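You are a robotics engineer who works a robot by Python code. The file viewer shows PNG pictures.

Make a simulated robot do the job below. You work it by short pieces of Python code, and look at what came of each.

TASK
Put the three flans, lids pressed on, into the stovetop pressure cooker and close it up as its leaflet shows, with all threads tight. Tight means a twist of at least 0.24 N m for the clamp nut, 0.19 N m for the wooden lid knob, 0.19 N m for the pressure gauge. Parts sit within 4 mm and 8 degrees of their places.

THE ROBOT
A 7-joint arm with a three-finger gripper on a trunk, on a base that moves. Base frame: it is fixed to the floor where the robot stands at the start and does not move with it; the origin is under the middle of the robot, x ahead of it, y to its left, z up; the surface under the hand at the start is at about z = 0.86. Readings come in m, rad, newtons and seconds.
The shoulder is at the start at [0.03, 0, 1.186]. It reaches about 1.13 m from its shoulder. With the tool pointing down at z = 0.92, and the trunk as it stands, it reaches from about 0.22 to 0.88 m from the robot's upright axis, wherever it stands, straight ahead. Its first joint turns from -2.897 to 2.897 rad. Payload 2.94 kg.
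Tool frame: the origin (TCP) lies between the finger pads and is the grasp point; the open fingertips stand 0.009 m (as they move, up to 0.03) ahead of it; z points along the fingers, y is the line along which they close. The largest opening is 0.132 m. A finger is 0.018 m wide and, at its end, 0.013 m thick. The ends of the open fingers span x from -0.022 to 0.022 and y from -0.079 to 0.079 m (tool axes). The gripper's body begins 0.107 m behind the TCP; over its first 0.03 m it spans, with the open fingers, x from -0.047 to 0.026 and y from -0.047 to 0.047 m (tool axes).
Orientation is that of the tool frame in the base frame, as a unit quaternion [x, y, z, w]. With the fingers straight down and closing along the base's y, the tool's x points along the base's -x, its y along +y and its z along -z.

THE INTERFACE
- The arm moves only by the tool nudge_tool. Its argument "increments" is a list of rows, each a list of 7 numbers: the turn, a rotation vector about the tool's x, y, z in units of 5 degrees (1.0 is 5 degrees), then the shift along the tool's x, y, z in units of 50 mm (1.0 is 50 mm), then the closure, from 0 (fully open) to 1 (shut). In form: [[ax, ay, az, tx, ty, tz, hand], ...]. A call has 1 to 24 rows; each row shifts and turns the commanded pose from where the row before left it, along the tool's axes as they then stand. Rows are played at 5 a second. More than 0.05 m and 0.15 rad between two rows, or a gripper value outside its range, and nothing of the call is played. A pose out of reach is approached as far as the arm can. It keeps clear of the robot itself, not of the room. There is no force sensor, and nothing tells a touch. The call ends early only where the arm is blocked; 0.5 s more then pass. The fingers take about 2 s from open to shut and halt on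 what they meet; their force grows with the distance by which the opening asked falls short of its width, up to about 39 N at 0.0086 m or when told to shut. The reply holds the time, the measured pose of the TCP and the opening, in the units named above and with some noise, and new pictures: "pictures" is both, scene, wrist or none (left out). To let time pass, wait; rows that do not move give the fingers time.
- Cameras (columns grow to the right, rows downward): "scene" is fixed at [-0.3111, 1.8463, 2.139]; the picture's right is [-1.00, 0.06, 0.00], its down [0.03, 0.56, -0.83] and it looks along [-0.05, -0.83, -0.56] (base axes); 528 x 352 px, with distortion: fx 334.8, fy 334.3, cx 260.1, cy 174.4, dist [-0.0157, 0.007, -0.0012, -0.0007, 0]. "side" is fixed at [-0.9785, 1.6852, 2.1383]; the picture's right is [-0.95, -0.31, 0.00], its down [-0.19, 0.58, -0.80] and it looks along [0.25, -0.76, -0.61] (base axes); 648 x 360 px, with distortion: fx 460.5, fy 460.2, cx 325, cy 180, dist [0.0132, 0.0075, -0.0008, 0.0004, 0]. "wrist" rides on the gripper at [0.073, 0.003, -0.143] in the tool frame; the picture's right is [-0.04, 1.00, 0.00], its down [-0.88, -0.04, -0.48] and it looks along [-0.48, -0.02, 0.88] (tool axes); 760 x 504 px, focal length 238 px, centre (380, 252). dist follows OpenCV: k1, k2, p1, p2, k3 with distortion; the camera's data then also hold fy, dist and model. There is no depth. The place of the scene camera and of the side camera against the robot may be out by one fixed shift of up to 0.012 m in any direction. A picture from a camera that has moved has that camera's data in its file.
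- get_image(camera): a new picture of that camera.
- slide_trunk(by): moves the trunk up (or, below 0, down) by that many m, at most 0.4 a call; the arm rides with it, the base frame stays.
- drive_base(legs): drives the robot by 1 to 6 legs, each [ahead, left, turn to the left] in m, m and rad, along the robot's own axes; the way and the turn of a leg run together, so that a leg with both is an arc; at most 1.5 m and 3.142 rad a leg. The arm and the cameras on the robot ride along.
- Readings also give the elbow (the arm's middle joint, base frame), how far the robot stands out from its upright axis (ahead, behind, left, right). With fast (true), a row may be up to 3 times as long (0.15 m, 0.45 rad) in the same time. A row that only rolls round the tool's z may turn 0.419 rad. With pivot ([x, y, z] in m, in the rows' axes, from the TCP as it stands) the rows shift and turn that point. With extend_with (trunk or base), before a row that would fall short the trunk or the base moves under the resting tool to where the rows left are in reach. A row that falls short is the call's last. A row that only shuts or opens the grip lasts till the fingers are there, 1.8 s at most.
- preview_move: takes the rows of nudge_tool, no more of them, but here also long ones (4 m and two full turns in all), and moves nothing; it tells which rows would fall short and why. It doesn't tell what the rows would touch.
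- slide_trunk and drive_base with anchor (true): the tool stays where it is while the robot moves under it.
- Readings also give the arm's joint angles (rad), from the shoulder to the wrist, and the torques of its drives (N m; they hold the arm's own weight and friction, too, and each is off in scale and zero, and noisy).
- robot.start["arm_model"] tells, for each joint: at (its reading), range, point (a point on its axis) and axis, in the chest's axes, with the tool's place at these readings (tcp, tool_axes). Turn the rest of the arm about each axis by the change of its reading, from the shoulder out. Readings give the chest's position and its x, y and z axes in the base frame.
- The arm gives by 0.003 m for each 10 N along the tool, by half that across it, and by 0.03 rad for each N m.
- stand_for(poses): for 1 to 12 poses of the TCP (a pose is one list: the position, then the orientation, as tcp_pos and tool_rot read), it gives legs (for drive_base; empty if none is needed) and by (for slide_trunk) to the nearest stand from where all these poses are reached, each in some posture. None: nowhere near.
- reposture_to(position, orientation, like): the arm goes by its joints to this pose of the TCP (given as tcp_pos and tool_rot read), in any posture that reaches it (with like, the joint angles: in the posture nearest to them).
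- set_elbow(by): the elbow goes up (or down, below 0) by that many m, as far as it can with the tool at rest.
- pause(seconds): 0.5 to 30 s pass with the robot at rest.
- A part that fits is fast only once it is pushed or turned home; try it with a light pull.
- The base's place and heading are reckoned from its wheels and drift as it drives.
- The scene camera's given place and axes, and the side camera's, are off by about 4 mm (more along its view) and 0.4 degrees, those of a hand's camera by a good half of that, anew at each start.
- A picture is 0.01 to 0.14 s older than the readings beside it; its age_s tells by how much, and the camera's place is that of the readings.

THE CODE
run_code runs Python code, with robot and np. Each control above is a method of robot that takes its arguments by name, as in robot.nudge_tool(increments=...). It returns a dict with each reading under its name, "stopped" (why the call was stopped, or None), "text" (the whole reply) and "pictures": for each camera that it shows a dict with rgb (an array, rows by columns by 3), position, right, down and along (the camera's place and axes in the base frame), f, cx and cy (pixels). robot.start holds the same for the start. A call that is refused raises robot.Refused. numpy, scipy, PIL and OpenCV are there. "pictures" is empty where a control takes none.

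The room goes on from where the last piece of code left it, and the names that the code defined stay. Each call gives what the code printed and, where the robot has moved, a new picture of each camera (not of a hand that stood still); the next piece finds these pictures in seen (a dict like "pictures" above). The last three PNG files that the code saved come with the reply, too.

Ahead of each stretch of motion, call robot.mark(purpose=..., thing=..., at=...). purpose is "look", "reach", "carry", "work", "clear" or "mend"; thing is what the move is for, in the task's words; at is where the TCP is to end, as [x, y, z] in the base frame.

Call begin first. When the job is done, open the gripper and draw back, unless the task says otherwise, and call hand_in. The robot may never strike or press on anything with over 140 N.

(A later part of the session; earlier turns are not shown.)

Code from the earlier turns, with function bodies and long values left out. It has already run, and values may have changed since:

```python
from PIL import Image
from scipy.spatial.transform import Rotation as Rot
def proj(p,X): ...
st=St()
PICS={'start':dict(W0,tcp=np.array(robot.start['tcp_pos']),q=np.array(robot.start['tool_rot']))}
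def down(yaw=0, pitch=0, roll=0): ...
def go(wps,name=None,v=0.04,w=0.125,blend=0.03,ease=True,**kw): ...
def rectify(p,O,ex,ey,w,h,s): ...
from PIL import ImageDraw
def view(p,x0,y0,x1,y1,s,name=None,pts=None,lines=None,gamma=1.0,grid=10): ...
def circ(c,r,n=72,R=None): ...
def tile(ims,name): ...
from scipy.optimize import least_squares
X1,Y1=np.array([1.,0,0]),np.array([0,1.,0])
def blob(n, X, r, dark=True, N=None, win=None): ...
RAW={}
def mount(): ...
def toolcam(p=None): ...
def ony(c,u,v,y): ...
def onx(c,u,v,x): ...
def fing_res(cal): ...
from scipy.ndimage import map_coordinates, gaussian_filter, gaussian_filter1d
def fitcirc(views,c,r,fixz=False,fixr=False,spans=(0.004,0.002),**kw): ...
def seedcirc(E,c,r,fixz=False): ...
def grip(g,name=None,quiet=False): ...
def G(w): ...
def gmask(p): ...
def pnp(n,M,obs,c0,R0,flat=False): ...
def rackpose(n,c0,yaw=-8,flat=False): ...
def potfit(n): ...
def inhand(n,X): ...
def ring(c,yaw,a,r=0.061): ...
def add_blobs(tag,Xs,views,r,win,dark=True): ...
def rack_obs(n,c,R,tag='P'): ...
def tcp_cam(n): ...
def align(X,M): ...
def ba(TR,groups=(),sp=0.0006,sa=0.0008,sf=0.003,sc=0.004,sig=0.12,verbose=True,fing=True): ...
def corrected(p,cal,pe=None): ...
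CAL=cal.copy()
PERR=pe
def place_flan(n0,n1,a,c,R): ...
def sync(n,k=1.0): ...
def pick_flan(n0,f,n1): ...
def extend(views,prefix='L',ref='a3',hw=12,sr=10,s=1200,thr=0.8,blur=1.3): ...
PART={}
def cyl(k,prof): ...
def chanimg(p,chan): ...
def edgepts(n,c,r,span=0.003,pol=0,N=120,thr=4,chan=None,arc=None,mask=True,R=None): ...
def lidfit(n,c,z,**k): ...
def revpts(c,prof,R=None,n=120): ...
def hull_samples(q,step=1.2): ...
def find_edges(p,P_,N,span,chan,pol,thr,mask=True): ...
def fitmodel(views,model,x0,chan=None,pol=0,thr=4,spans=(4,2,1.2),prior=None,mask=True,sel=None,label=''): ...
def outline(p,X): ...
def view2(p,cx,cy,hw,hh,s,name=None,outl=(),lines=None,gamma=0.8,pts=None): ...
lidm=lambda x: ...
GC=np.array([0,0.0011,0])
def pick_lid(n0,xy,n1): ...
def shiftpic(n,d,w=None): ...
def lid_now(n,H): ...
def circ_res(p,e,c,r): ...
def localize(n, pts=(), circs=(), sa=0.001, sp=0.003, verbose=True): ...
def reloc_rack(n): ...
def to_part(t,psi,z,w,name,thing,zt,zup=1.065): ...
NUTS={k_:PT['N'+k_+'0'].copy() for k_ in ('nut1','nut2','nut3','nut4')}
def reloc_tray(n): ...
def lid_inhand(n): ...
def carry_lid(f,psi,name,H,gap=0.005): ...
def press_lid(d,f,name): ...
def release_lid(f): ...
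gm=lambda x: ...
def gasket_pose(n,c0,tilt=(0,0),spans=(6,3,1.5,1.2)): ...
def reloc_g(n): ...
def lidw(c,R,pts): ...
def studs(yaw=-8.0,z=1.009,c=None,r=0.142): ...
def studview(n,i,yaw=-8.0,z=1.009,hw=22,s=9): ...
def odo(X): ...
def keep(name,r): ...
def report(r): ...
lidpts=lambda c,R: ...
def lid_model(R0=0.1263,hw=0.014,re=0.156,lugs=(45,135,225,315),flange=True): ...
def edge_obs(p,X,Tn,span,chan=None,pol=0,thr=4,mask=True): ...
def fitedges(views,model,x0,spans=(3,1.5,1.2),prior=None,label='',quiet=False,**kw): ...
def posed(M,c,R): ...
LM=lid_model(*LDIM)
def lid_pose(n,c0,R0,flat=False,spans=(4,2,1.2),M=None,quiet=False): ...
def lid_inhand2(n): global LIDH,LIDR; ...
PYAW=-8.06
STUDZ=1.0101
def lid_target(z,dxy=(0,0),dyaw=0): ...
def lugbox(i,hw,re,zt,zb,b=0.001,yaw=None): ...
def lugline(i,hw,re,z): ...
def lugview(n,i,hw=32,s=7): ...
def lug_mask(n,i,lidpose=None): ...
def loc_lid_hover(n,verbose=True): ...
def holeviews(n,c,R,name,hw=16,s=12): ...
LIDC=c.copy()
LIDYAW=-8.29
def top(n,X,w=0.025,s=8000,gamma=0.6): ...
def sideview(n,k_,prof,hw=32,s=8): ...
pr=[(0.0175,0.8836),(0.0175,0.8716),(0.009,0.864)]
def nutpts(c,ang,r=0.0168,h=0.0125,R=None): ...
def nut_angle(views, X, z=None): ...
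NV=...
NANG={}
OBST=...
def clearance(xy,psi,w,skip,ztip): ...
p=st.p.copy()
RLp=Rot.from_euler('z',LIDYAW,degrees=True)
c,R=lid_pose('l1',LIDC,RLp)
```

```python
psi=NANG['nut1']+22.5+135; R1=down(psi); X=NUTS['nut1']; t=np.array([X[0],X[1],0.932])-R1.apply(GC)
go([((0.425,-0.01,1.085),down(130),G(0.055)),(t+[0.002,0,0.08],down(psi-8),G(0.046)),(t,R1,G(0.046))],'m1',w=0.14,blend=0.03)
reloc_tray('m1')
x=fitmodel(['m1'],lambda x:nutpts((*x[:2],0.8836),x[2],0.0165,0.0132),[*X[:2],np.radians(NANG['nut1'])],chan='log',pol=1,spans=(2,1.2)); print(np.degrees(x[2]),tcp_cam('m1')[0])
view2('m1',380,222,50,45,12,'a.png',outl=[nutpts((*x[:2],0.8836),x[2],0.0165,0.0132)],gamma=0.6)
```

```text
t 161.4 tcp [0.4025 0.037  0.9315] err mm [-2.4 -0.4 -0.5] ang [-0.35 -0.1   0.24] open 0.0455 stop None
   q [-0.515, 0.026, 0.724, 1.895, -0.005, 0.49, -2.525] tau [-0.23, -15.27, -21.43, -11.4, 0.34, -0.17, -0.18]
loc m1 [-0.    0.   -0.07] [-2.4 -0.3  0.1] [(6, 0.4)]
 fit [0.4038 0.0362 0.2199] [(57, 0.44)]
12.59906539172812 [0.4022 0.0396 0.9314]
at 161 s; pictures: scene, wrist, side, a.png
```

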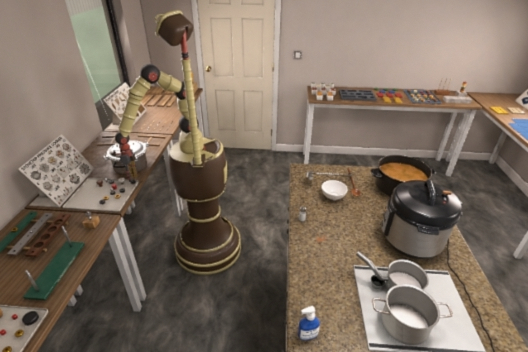

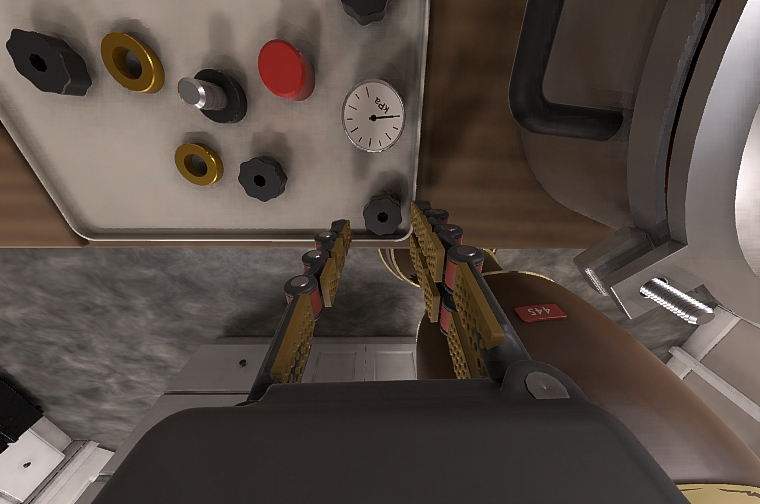

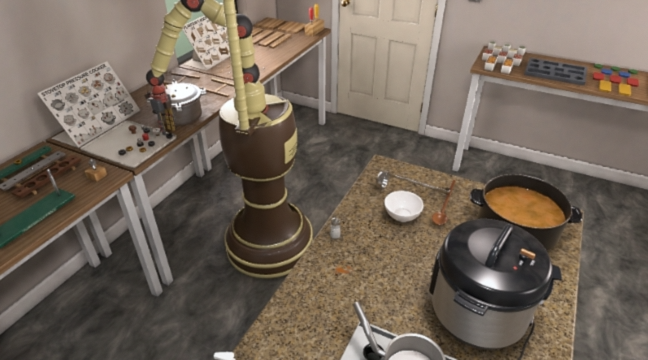

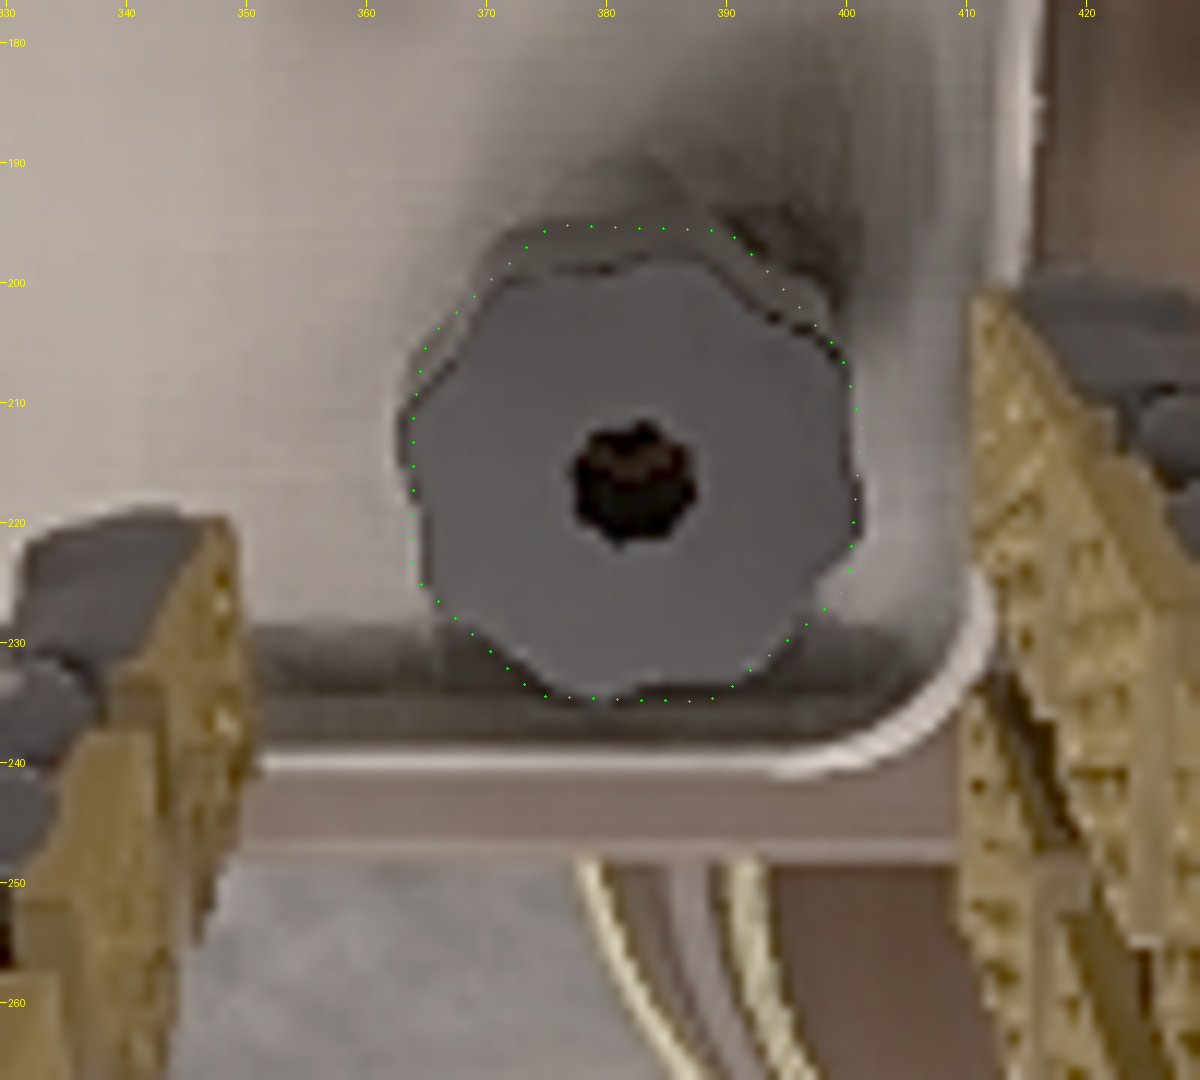

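```python
import inspect
reloc_tray('m1')
print(tcp_cam('m1')[0], st.p)
X=NUTS['nut1']
im=top('m1',X,w=0.04,s=10000); d=ImageDraw.Draw(im)
# image: right=-Y, down=-X
def tp(P,X,w=0.04,s=10000): return ((X[1]+w-P[1])*s,(X[0]+w-P[0])*s)
for k in range(8):
    a=np.radians(22+45*k); P=X+0.0165*np.array([np.cos(a),np.sin(a),0]); u,v=tp(P,X); d.ellipse([u-2,v-2,u+2,v+2],fill=(0,255,0))
im.save('a.png')
view('m1',230,100,530,400,3,'b.png',gamma=0.7)
print(np.degrees(nut_angle(['m1'],X)))
```

```text
loc m1 [-0.    0.   -0.07] [-2.4 -0.3  0.1] [(6, 0.4)]
[0.4022 0.0396 0.9314] [0.4049 0.0374 0.932 ]
14.694428143466245
at 161 s; pictures: a.png, b.png
```

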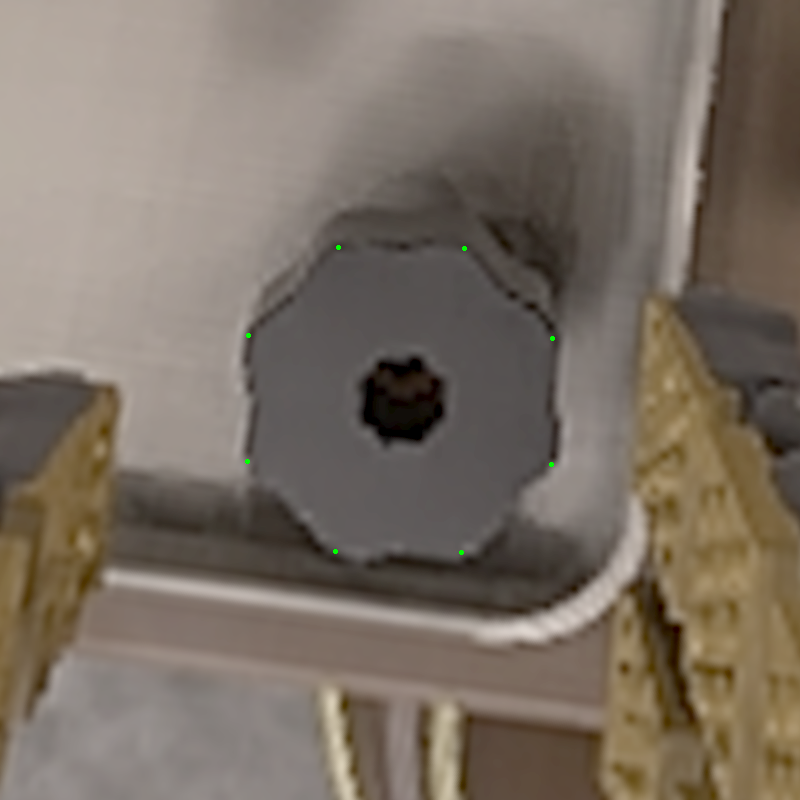

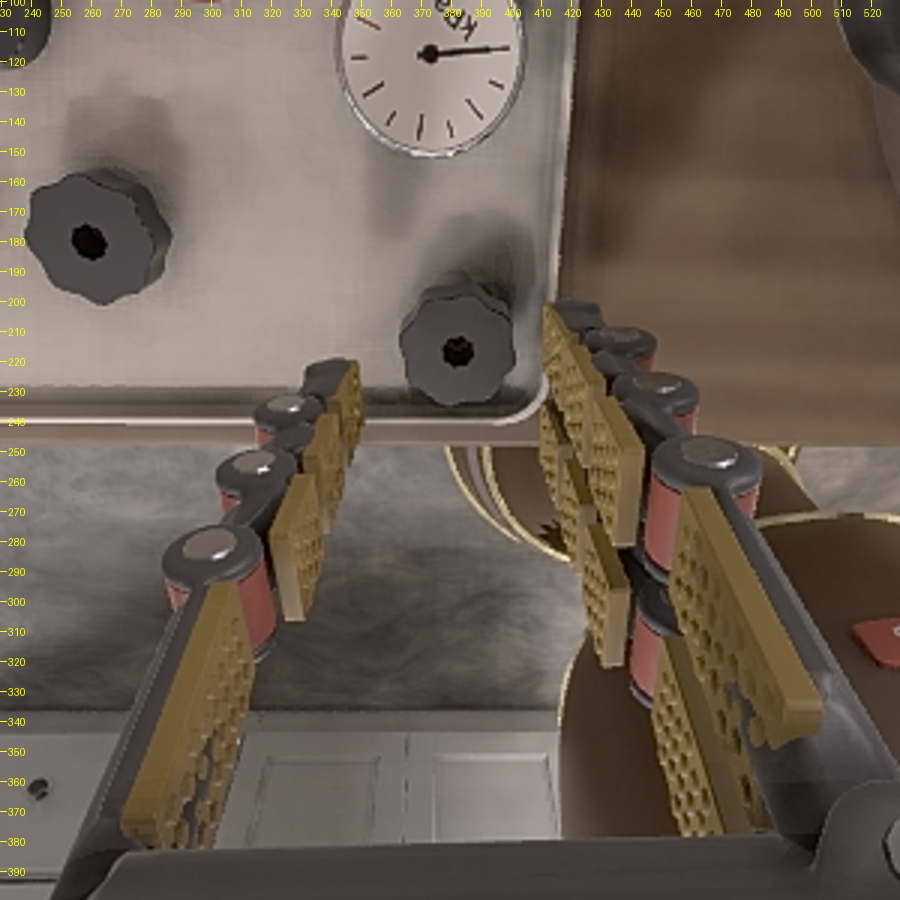

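```python
rim=np.array([0.405,0.0105,0.877])
for n,p in PICS.items():
    if 'position' not in p: continue
    u=proj(p,np.array([rim]))[0]
    H,W=p['rgb'].shape[:2]
    if 5<u[0]<W-5 and 5<u[1]<H-5 and np.dot(rim-p['position'],p['along'])>0:
        print(n,np.round(p['position'],3),u.round(0),round(np.linalg.norm(rim-p['position']),3), n in PERR)
```

```text
start [ 0.318 -0.383  1.391] [572. 163.] 0.653 True
b2 [ 0.41  -0.179  1.249] [522.  88.] 0.418 True
b3 [ 0.413 -0.181  1.117] [611.  63.] 0.307 True
b4 [ 0.413 -0.179  1.117] [608.  65.] 0.306 True
c1 [0.646 0.094 1.116] [ 87. 119.] 0.349 True
d1 [0.675 0.198 1.107] [114. 264.] 0.401 True
d2 [0.673 0.194 1.051] [ 55. 292.] 0.369 True
e1 [0.696 0.294 1.107] [146. 334.] 0.466 True
e2 [0.694 0.293 1.05 ] [101. 374.] 0.439 True
f1 [0.547 0.197 1.076] [114. 203.] 0.307 True
f2 [0.549 0.195 1.045] [ 74. 212.] 0.288 True
g1 [0.585 0.305 1.075] [160. 340.] 0.398 False
g2 [0.585 0.304 1.046] [138. 362.] 0.383 True
h1 [0.478 0.326 1.077] [376. 388.] 0.381 True
h2 [0.478 0.325 1.044] [375. 412.] 0.363 True
h3 [ 0.503 -0.076  1.108] [222. 109.] 0.266 True
h4 [ 0.5   -0.075  1.095] [215. 107.] 0.253 True
j1 [ 0.407 -0.184  1.218] [533.   8.] 0.392 True
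k4 [ 0.4   -0.185  1.207] [512. 182.] 0.384 True
k5 [ 0.401 -0.185  1.205] [514. 182.] 0.382 True
k6 [ 0.402 -0.184  1.192] [520. 182.] 0.37 True
k7 [ 0.401 -0.185  1.176] [526. 185.] 0.357 True
l1 [ 0.417 -0.193  1.234] [459. 231.] 0.412 False
m1 [0.474 0.03  1.073] [412. 210.] 0.208 True
at 161 s; pictures: none, as the robot has not moved
```

```python
X=np.array([0.4048,0.0363,0.876])
ims=[]
for n in ['m1','h3','h4','f2','d2','b4']:
    im=top(n,X,w=0.04,s=5000); d=ImageDraw.Draw(im); d.text((5,5),n,fill=(255,255,0))
    for k in range(-4,5):
        d.line([200+k*50,0,200+k*50,8],fill=(0,255,0)); d.line([0,200+k*50,8,200+k*50],fill=(0,255,0))
    ims.append(im)
W=Image.new('RGB',(1200,800))
for i,im in enumerate(ims): W.paste(im,((i%3)*400,(i//3)*400))
W.save('a.png')
```

```text
at 161 s; pictures: a.png
```

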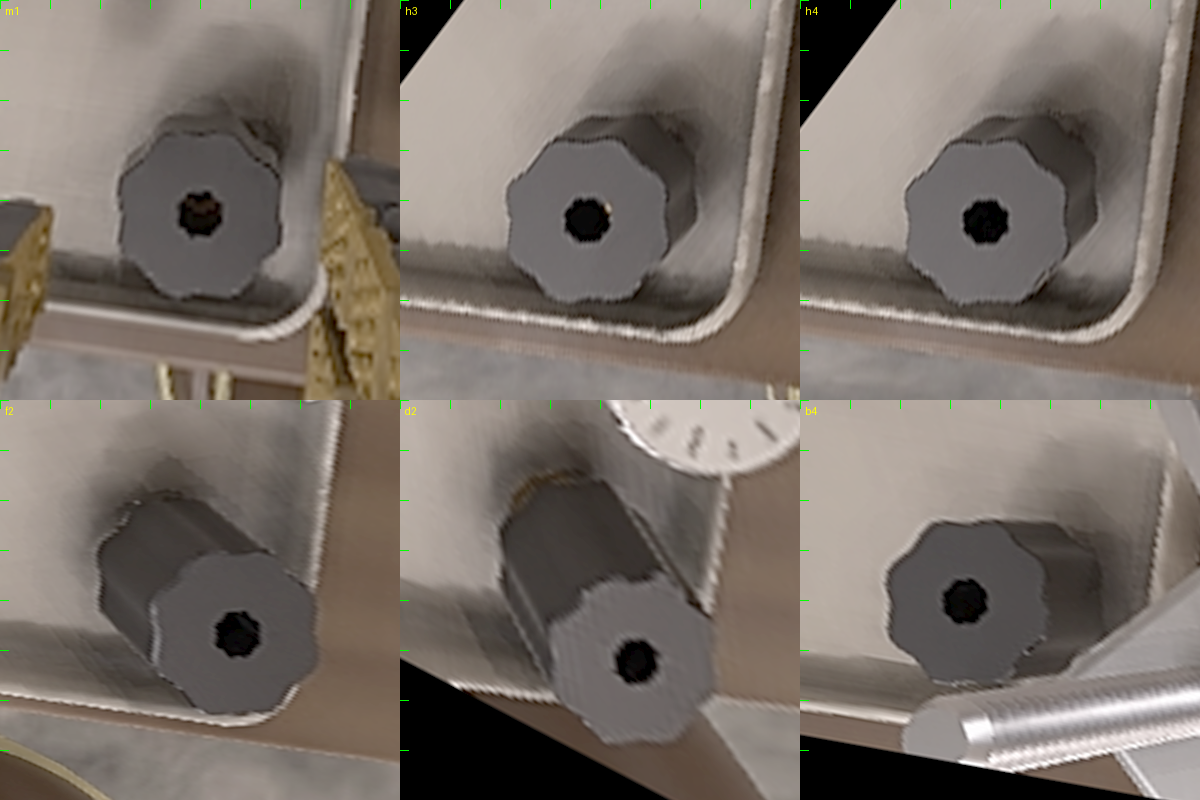

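```python
def lobe_prof(n,X,R=None,r0=0.0115,r1=0.0205):
    p=PICS[n]; a=np.radians(np.arange(0,360,3)); rr=np.arange(r0,r1,0.0001)
    P=np.stack([np.outer(np.cos(a),rr),np.outer(np.sin(a),rr),np.zeros((len(a),len(rr)))],-1).reshape(-1,3)
    P=np.array(X)+(P if R is None else R.apply(P))
    u=proj(p,P); im=p['rgb'].astype(float)
    V=np.stack([map_coordinates(im[...,c],[u[:,1],u[:,0]],order=3) for c in range(3)],-1).reshape(len(a),len(rr),3)
    return a,rr,V
ims=[]
for n in ['m1','h3','h4','b4','b3','f2']:
    a,rr,V=lobe_prof(n,NUTS['nut1'])
    im=Image.fromarray(np.clip(255*(np.clip(V,0,255)/255)**0.6,0,255).astype(np.uint8).transpose(1,0,2)[::-1]).resize((1200,150),Image.BICUBIC); d=ImageDraw.Draw(im); d.text((3,3),n,fill=(255,255,0))
    for k in range(8):
        x=(30+45*k+1.5)/360*1200; d.line([x,100,x,150],fill=(0,255,0))
    ims.append(im)
W=Image.new('RGB',(1200,900))
for i,im in enumerate(ims): W.paste(im,(0,i*150))
W.save('a.png')
```

```text
at 161 s; pictures: a.png
```

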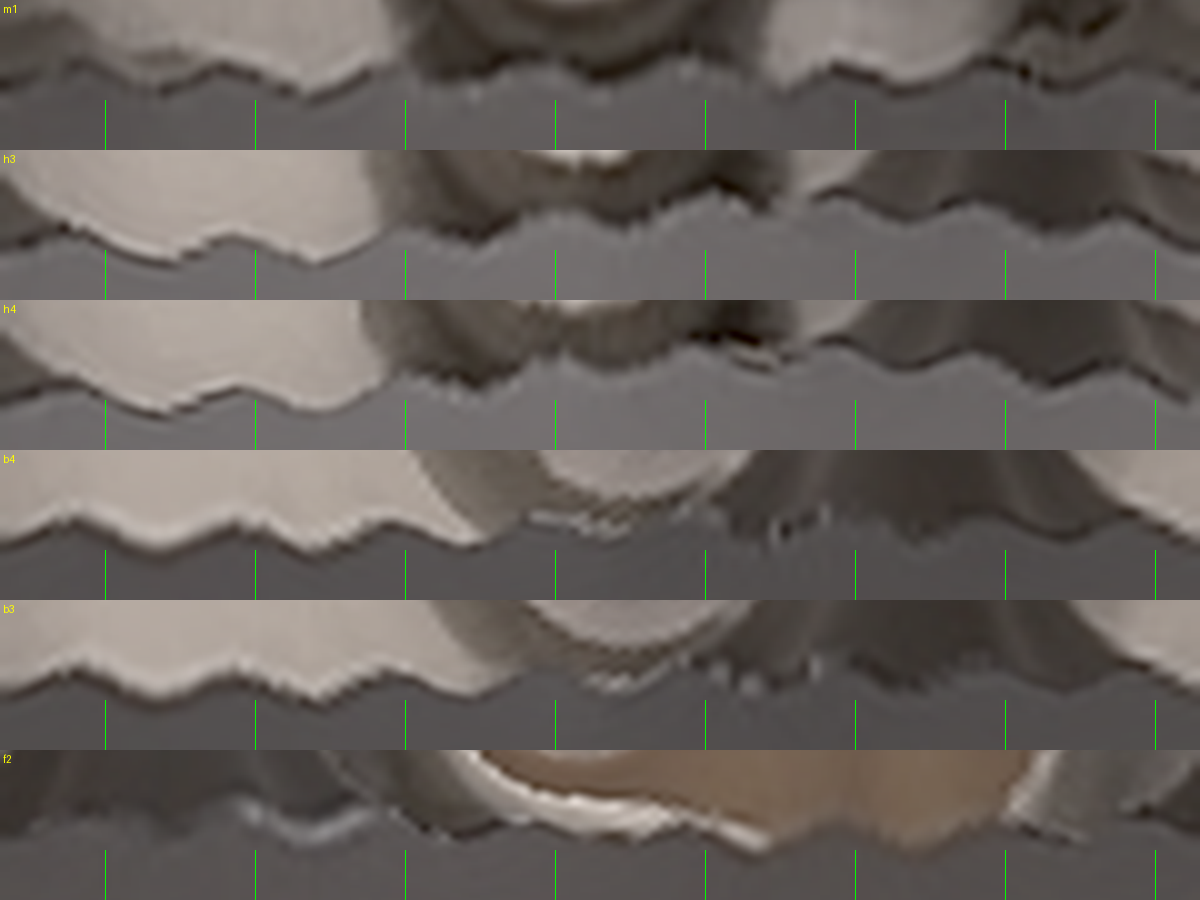

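```python
def goto_rel(n,target,R,g=None,name=None,via=(),**kw):
    off=st.p-tcp_cam(n)[0]
    return go([(np.array(v[0])+off,)+tuple(v[1:]) for v in via]+[(np.array(target)+off,R,g)],name,**kw)
R1=down(181.5); t=np.r_[NUTS['nut1'][:2],0.9055]-R1.apply(GC)
print(t, tcp_cam('m1')[0])
goto_rel('m1',t+[-0.0005,0.0005,0],R1,G(0.042),'m2',via=[(t+[0,0,0.014],R1,G(0.042))],v=0.015)
reloc_tray('m2'); print(tcp_cam('m2')[0],inhand('m2',NUTS['nut1']))
view('m2',300,160,460,310,6,'a.png',gamma=0.7)
```

```text
[0.4048 0.0374 0.9055] [0.4022 0.0396 0.9314]
t 162.6 tcp [0.404  0.0345 0.9057] err mm [-3.1 -1.2 -0.4] ang [ 0.   -0.23  0.  ] open 0.0411 stop None
   q [-0.504, 0.068, 0.754, 1.88, -0.002, 0.433, -2.662] tau [-1.1, -15.65, -21.32, -10.55, 0.16, -0.15, -0.06]
loc m2 [-0.01  0.01 -0.02] [-2.1  1.5 -0.7] [(4, 0.2)]
[0.4042 0.0363 0.9055] [ 0.0005 -0.      0.0218]
at 163 s; pictures: scene, wrist, side, a.png
```

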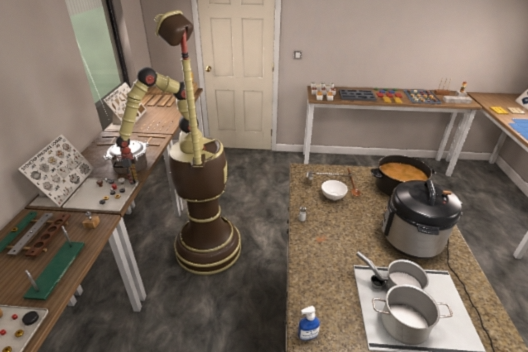

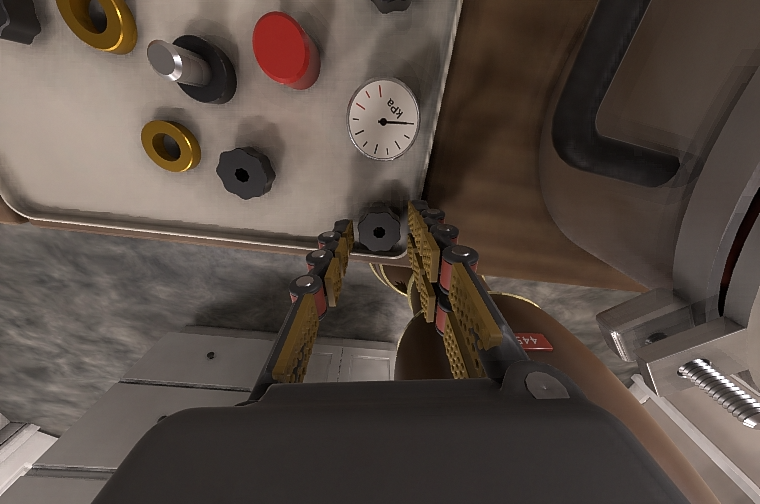

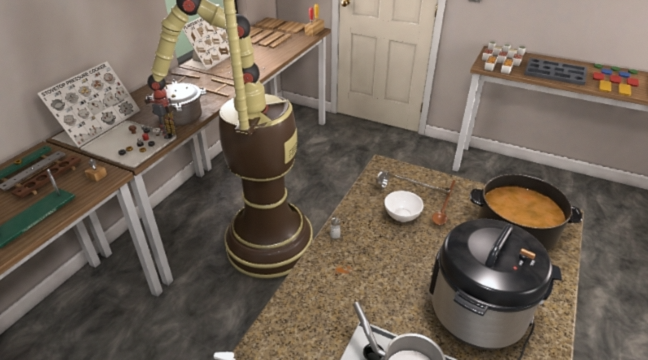

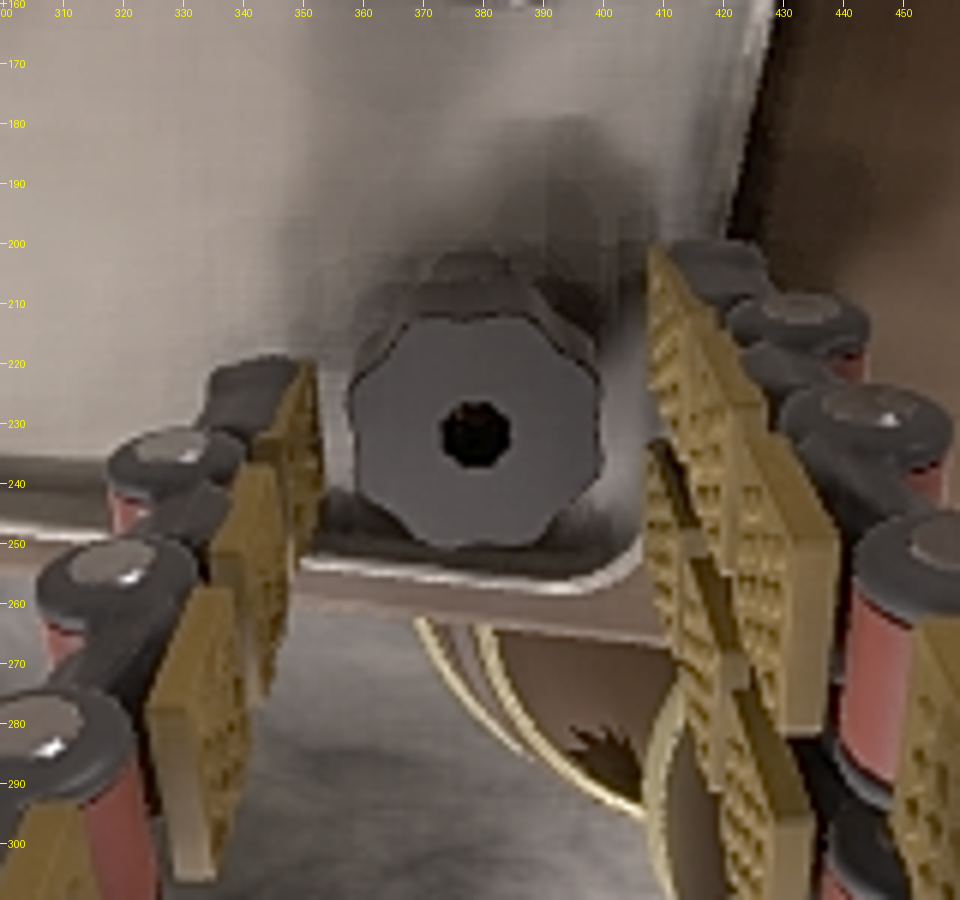

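```python
grip(1.0,'m3')
reloc_tray('m3'); print(tcp_cam('m3')[0],inhand('m3',NUTS['nut1']))
view('m3',300,160,460,310,6,'a.png',gamma=0.7)
```

```text
t 163.7 tcp [0.4047 0.035  0.9045] err mm [-2.4 -0.7 -1.6] ang [ 0.   -0.23  0.  ] open 0.0325 stop None
   q [-0.504, 0.07, 0.754, 1.878, -0.003, 0.433, -2.66] tau [-0.61, -15.63, -20.77, -9.92, 0.26, -0.25, -0.14]
loc m3 [-0.    0.   -0.01] [-2.8  2.6 -3.6] [(4, 0.1)]
[0.4038 0.038  0.9019] [0.001  0.0017 0.0182]
at 164 s; pictures: scene, wrist, side, a.png
```

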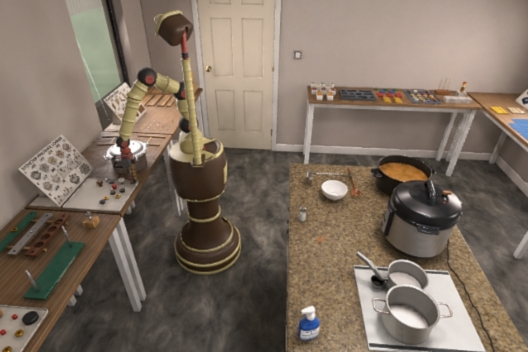

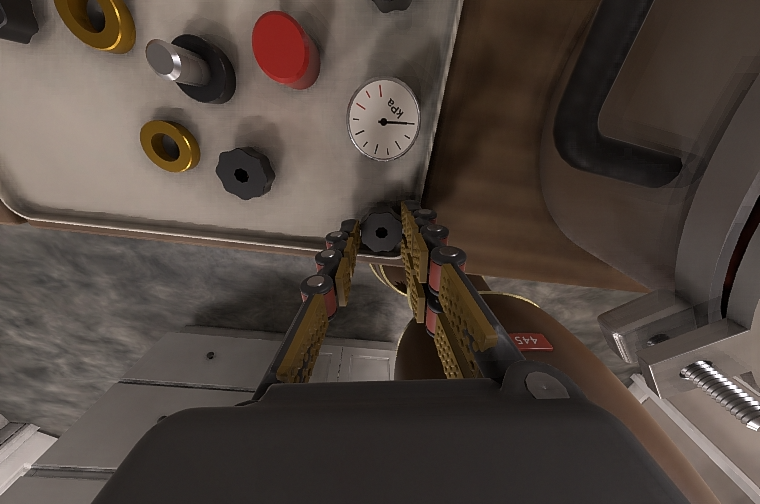

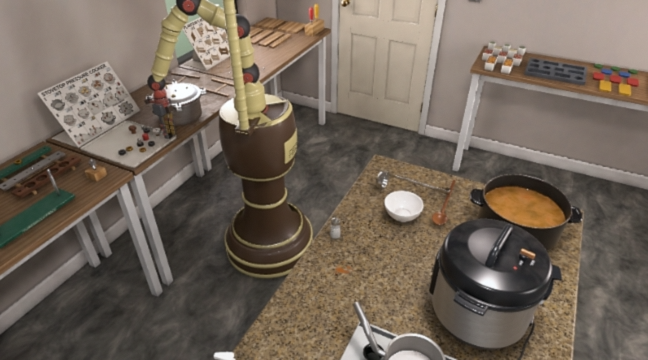

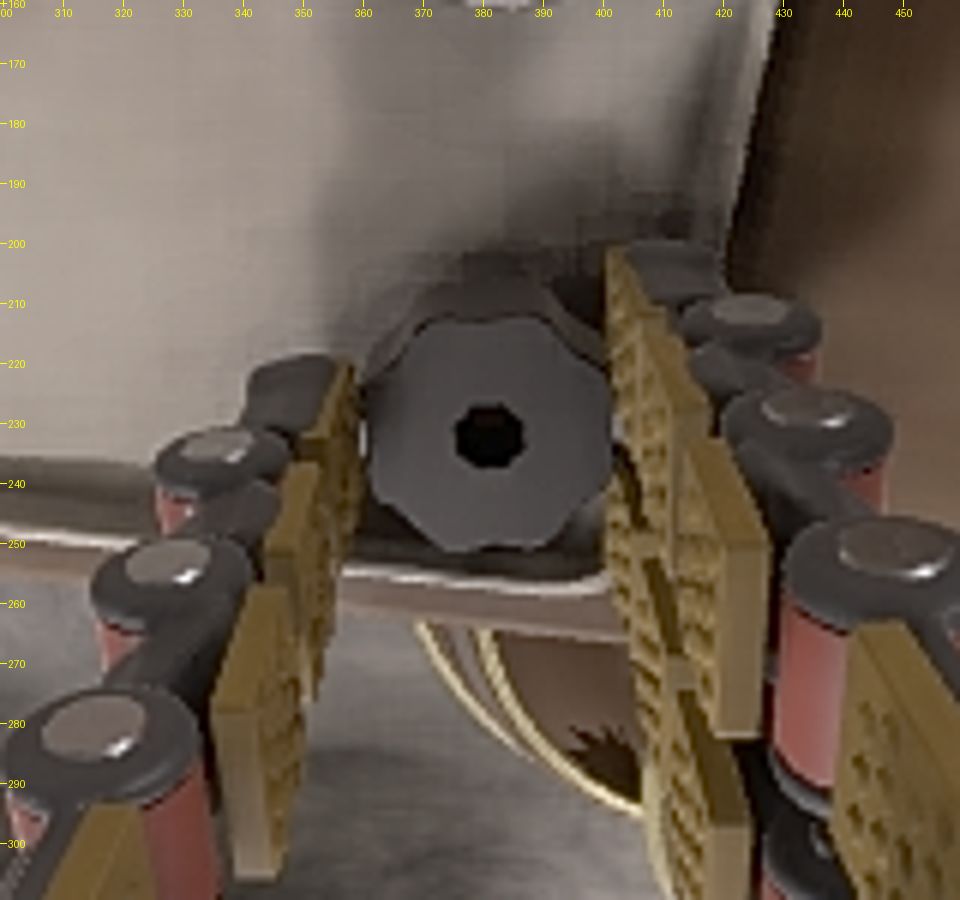

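```python
def held(n,z,r=0.004,guess=(0,0.0015)):
    # in-hand position of a dark hole at tool depth z
    p,R=tcp_cam(n); X=p+R.apply([guess[0],guess[1],z]); b=blob(n,X,r,win=0.008)
    c=toolcam(); u=np.array(b[1:]); d=c['along']+c['right']*(u[0]-c['cx'])/c['f']+c['down']*(u[1]-c['cy'])/c['f']
    P=PICS[n]; d=P['along']+P['right']*(u[0]-P['cx'])/P['f']+P['down']*(u[1]-P['cy'])/P['f']
    o=R.inv().apply(P['position']-p); d=R.inv().apply(d)
    return o+d*(z-o[2])/d[2],u
N1=NUTS.pop('nut1'); OBST.pop('nut1')
print(held('m3',0.0215))
SD=studs(PYAW,STUDZ); print(SD)
robot.mark(purpose='carry',thing='clamp nut',at=[float(SD[1][0]),float(SD[1][1]),1.035])
off=st.p-np.array([0.4042,0.0363,0.9055])
H1=held('m3',0.0215)[0]
t=np.r_[SD[1][:2],1.060]-st.R.apply(H1*[1,1,0])+off*[0.6,0.6,0]
p=st.p.copy()
go([(p+[0,0,0.04],),(np.r_[p[0],p[1]-0.02,1.03],),(np.r_[t[0],t[1]+0.035,1.072],),(t+[0,0,0.008],),(t,)],'m4',blend=0.04)
```

```text
(array([0.0004, 0.0017, 0.0215]), array([381.1287, 232.351 ]))
[[ 0.5957 -0.1056  1.0101]
 [ 0.3969 -0.0774  1.0101]
 [ 0.3687 -0.2762  1.0101]
 [ 0.5675 -0.3044  1.0101]]
t 165.8 tcp [ 0.3962 -0.0763  1.0597] err mm [-1.9 -0.2 -0.3] ang [-0.11 -0.23  0.  ] open 0.0325 stop None
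   q [-0.255, -0.244, 0.581, 2.049, -0.002, 0.75, -2.911] tau [-0.86, -10.58, -20.06, -14.32, 0.17, -0.36, -0.12]
at 166 s; pictures: scene, wrist, side
```

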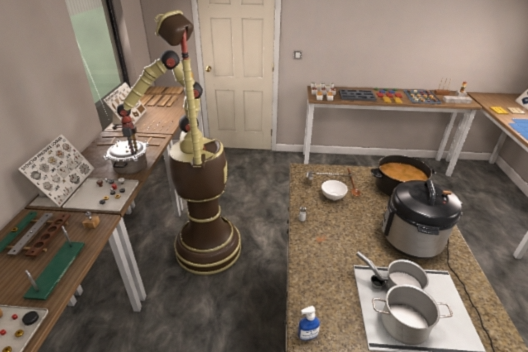

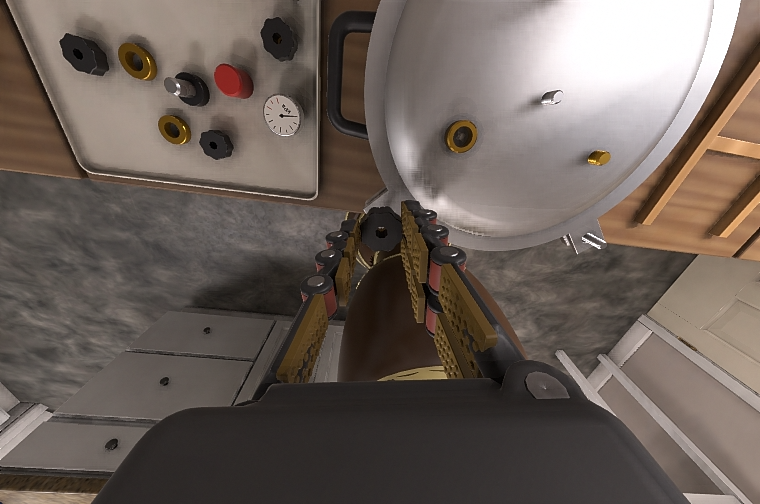

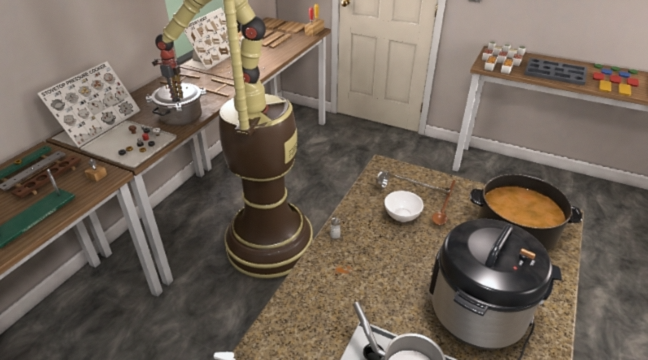

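```python
print(LIDC,LIDYAW,RLp.as_euler('xyz',degrees=True))
def lidpt(r,a,z): return LIDC+RLp.apply([r*np.cos(np.radians(a)),r*np.sin(np.radians(a)),z])
def reloc_lid(n,sa=0.0015,sp=0.004,spans=(4,2,1.2),M=None):
    X,Tn=posed(LM if M is None else M,LIDC,RLp); pe=PERR.get(n,np.zeros(6)).copy()
    for s_ in spans:
        p=corrected(RAW[n],CAL,pe); ok,e,N=edge_obs(p,X,Tn,s_)
        def res(y,det=False):
            o=((proj(corrected(RAW[n],CAL,y),X[ok])-e[ok])*N[ok]).sum(1)
            if det: return o
            o=o/0.3
            return np.r_[0.35*np.sign(o)*np.sqrt(np.log1p(o*o)),y/np.array([sa]*3+[sp]*3)]
        pe=least_squares(res,pe,x_scale=0.001).x
    PERR[n]=pe; PICS[n]=corrected(RAW[n],CAL,pe)
    print('lidloc',n,np.degrees(pe[:3]).round(2),(pe[3:]*1e3).round(1),ok.sum(),np.median(np.abs(res(pe,True))).round(2))
reloc_lid('m4')
H1,u=held('m4',0.0215); p,R=tcp_cam('m4'); print(p,H1,u, R.as_euler('xyz',degrees=True))
print('stud in hand',inhand('m4',SD[1]))
L=[posed(LM,LIDC,RLp)[0]]+[circ(s,0.004) for s in SD]+[circ(s-[0,0,0.0186],0.004) for s in SD]+[circ(lidpt(0,0,0.0254),0.004),circ(lidpt(0.062,120,0.0241),0.0107),circ(lidpt(0.062,-120,0.023),0.005)]
view('m4',330,70,630,280,4,'a.png',lines=L,gamma=0.8)
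view('m4',340,175,430,265,10,'b.png',lines=L[:1],gamma=0.6)
view('m4',550,205,620,265,12,'c.png',lines=L,gamma=0.8)
```

```text
[ 0.4819 -0.1912  0.9915] -8.29 [ 0.    0.   -8.29]
lidloc m4 [ 0.01  0.07 -0.  ] [-1.8  0.6 -0.1] 172 0.2
[ 0.3958 -0.0739  1.0587] [-0.0005  0.0017  0.0215] [381.1703 233.3921] [179.8574  -0.1737   1.5715]
stud in hand [0.0008 0.0034 0.0486]
at 166 s; pictures: a.png, b.png, c.png
```

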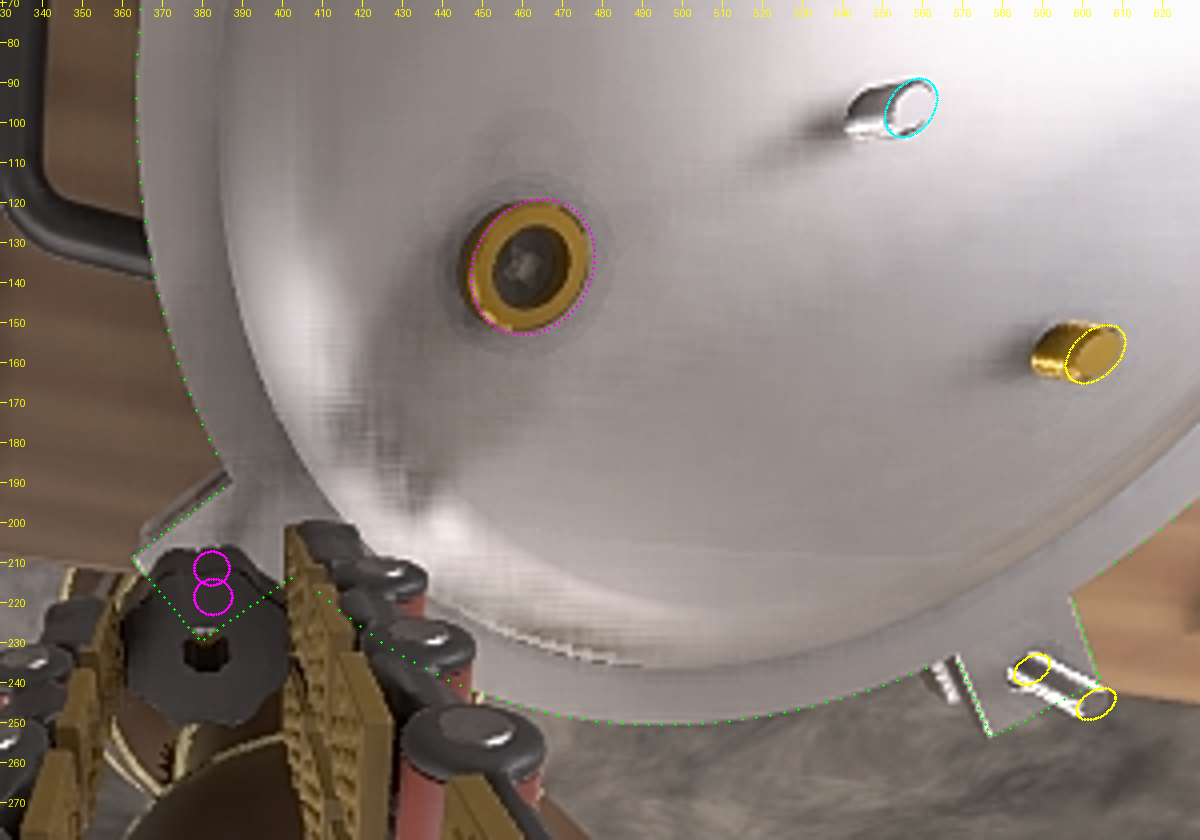

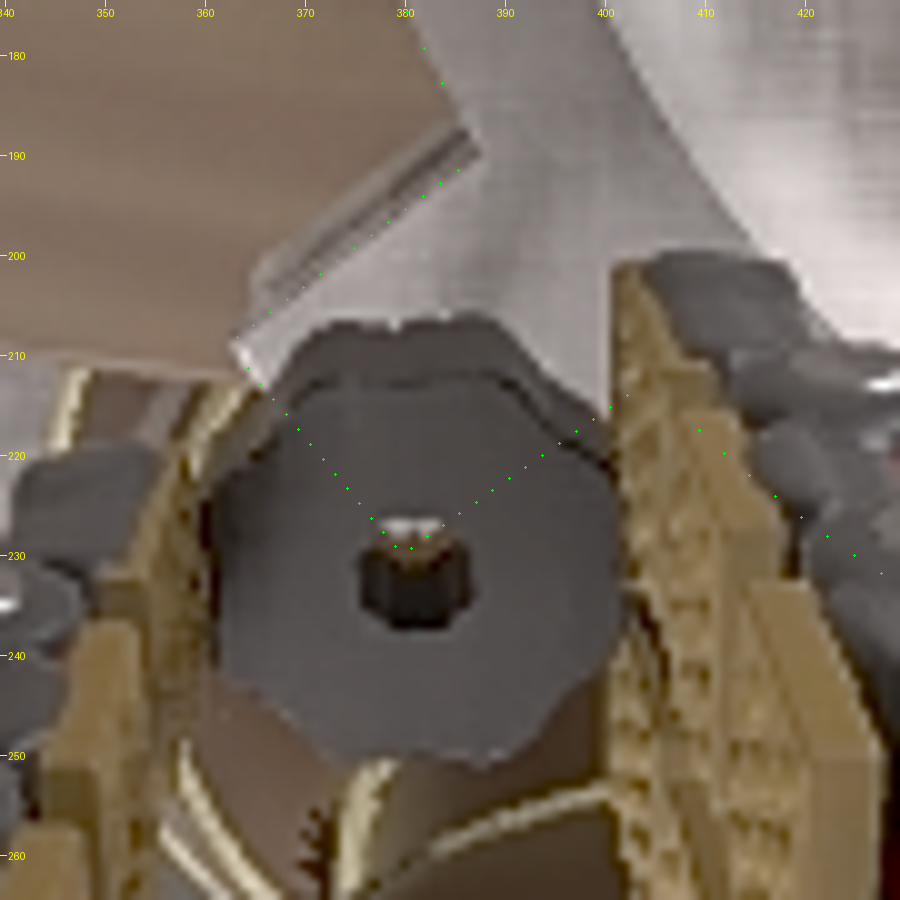

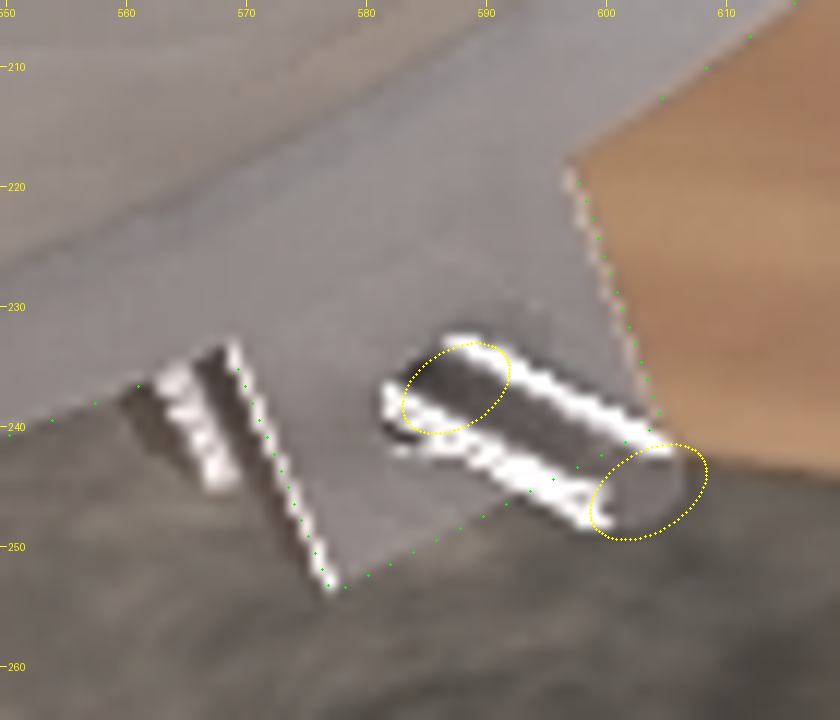

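```python
print([n for n in PICS][-14:])
for n in ['k7','l1']: reloc_lid(n)
ims=[]
for n in ['k7','l1','m4']:
    for i in range(4):
        u=proj(PICS[n],SD[i:i+1]-[0,0,0.008])[0]
        if 10<u[0]<750 and 10<u[1]<494:
            im=view(n,u[0]-15,u[1]-15,u[0]+15,u[1]+15,12,lines=[circ(SD[i],0.004),circ(SD[i]-[0,0,0.0186],0.004)],gamma=1.0,grid=0); ImageDraw.Draw(im).text((3,3),n+' %d'%i,fill=(255,255,0)); ims.append(im)
W=Image.new('RGB',(1440,360*((len(ims)+3)//4)))
for i,im in enumerate(ims): W.paste(im,((i%4)*360,(i//4)*360))
W.save('a.png')
```

```text
['j1', 'j2', 'k1', 'k2', 'k3', 'k4', 'k5', 'k6', 'k7', 'l1', 'm1', 'm2', 'm3', 'm4']
lidloc k7 [ 0.01  0.03 -0.03] [-1.3  1.   0.2] 268 0.18
lidloc l1 [-0.01 -0.01 -0.01] [ 0.5 -0.3  0.5] 213 0.1
at 166 s; pictures: a.png
```

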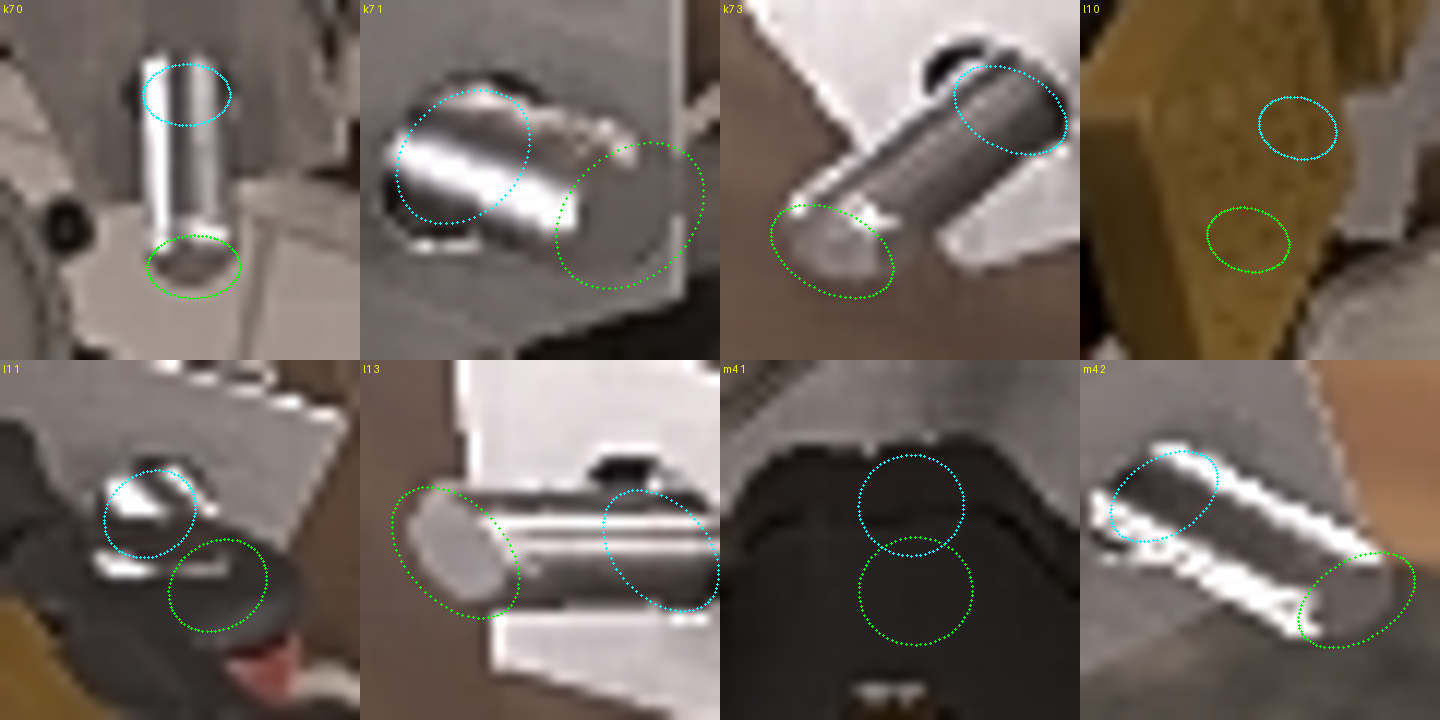

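```python
H1=np.array([0.0006,0.0017,0.0215])
def align(n,X,H,dz,name,extra=(0,0),**kw):
    # move so that in-hand point H comes over world point X, and down by dz
    p,R=tcp_cam(n); d=np.array(X)-(p+R.apply(H)); d[2]=-dz; d[:2]+=extra
    print('move',(d*1e3).round(1)); return go([(st.p+d,)],name,**kw)
align('m4',SD[1],H1+[0,0,0.0196],0.0062,'m5',v=0.006)
reloc_lid('m5'); print(tcp_cam('m5')[0],'stud in hand',inhand('m5',SD[1]))
```

```text
move [ 0.3 -1.7 -6.2]
t 166.8 tcp [ 0.3973 -0.078   1.0522] err mm [-1.1 -0.2 -1.6] ang [ 0.   -0.11  0.  ] open 0.0325 stop None
   q [-0.25, -0.236, 0.59, 2.047, 0.0, 0.735, -2.916] tau [-1.02, -11.35, -19.7, -13.59, 0.16, -0.32, -0.16]
lidloc m5 [0.01 0.07 0.  ] [-1.8  0.6 -1.1] 166 0.19
[ 0.3972 -0.0762  1.0523] stud in hand [-0.0004  0.0012  0.0422]
at 167 s; pictures: scene, wrist, side
```

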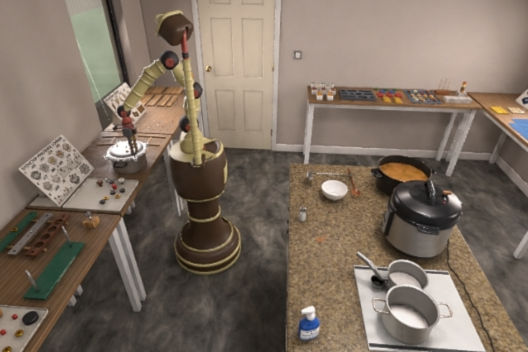

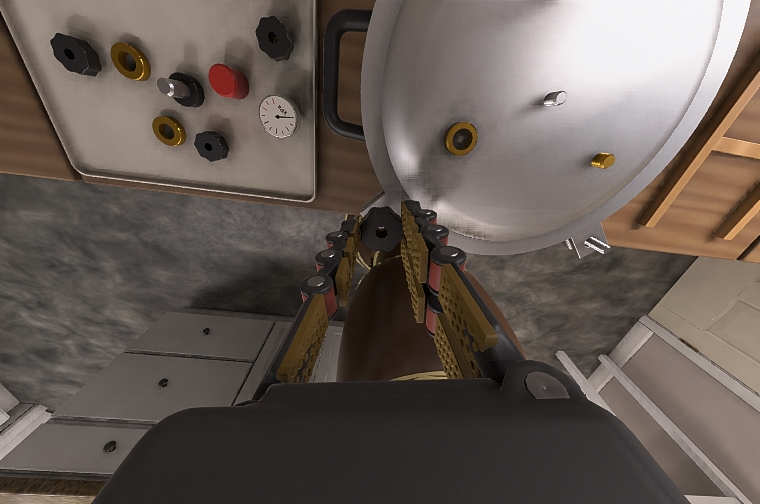

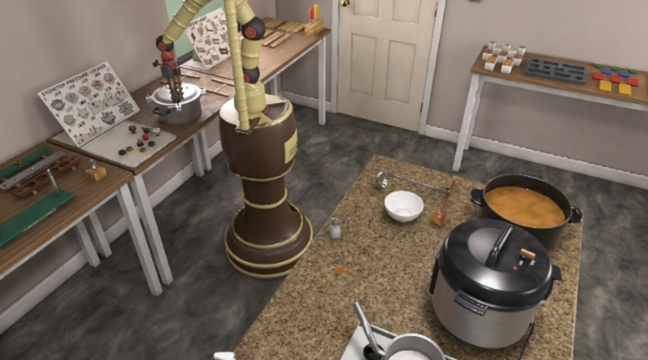

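```python
align('m5',SD[1],H1+[0,0,0.0196],0.0045,'m6',v=0.003)
reloc_lid('m6'); print(tcp_cam('m6')[0],'stud in hand',inhand('m6',SD[1]), st.p)
def nutview(ns,file='a.png',s=7):
    W=Image.new('RGB',(min(len(ns),3)*70*s,((len(ns)+2)//3)*70*s))
    for i,n in enumerate(ns):
        im=view(n,346,193,416,263,s,gamma=0.6); ImageDraw.Draw(im).text((30,20),n,fill=(0,255,0)); W.paste(im,((i%3)*70*s,(i//3)*70*s))
    W.save(file)
nutview(['m4','m5','m6'])
```

```text
move [-1.   0.5 -4.5]
t 167.7 tcp [ 0.3953 -0.0789  1.0477] err mm [-2.1 -1.7 -1.6] ang [ 0.12 -0.23  0.  ] open 0.0325 stop None
   q [-0.248, -0.234, 0.597, 2.053, 0.002, 0.721, -2.92] tau [-0.49, -10.94, -19.33, -12.77, -0.04, 0.01, -0.15]
lidloc m6 [-0.    0.04 -0.03] [-0.9  1.   0.4] 162 0.11
[ 0.3963 -0.0765  1.0485] stud in hand [0.0004 0.001  0.0384] [ 0.3974 -0.0773  1.0493]
at 168 s; pictures: scene, wrist, side, a.png
```

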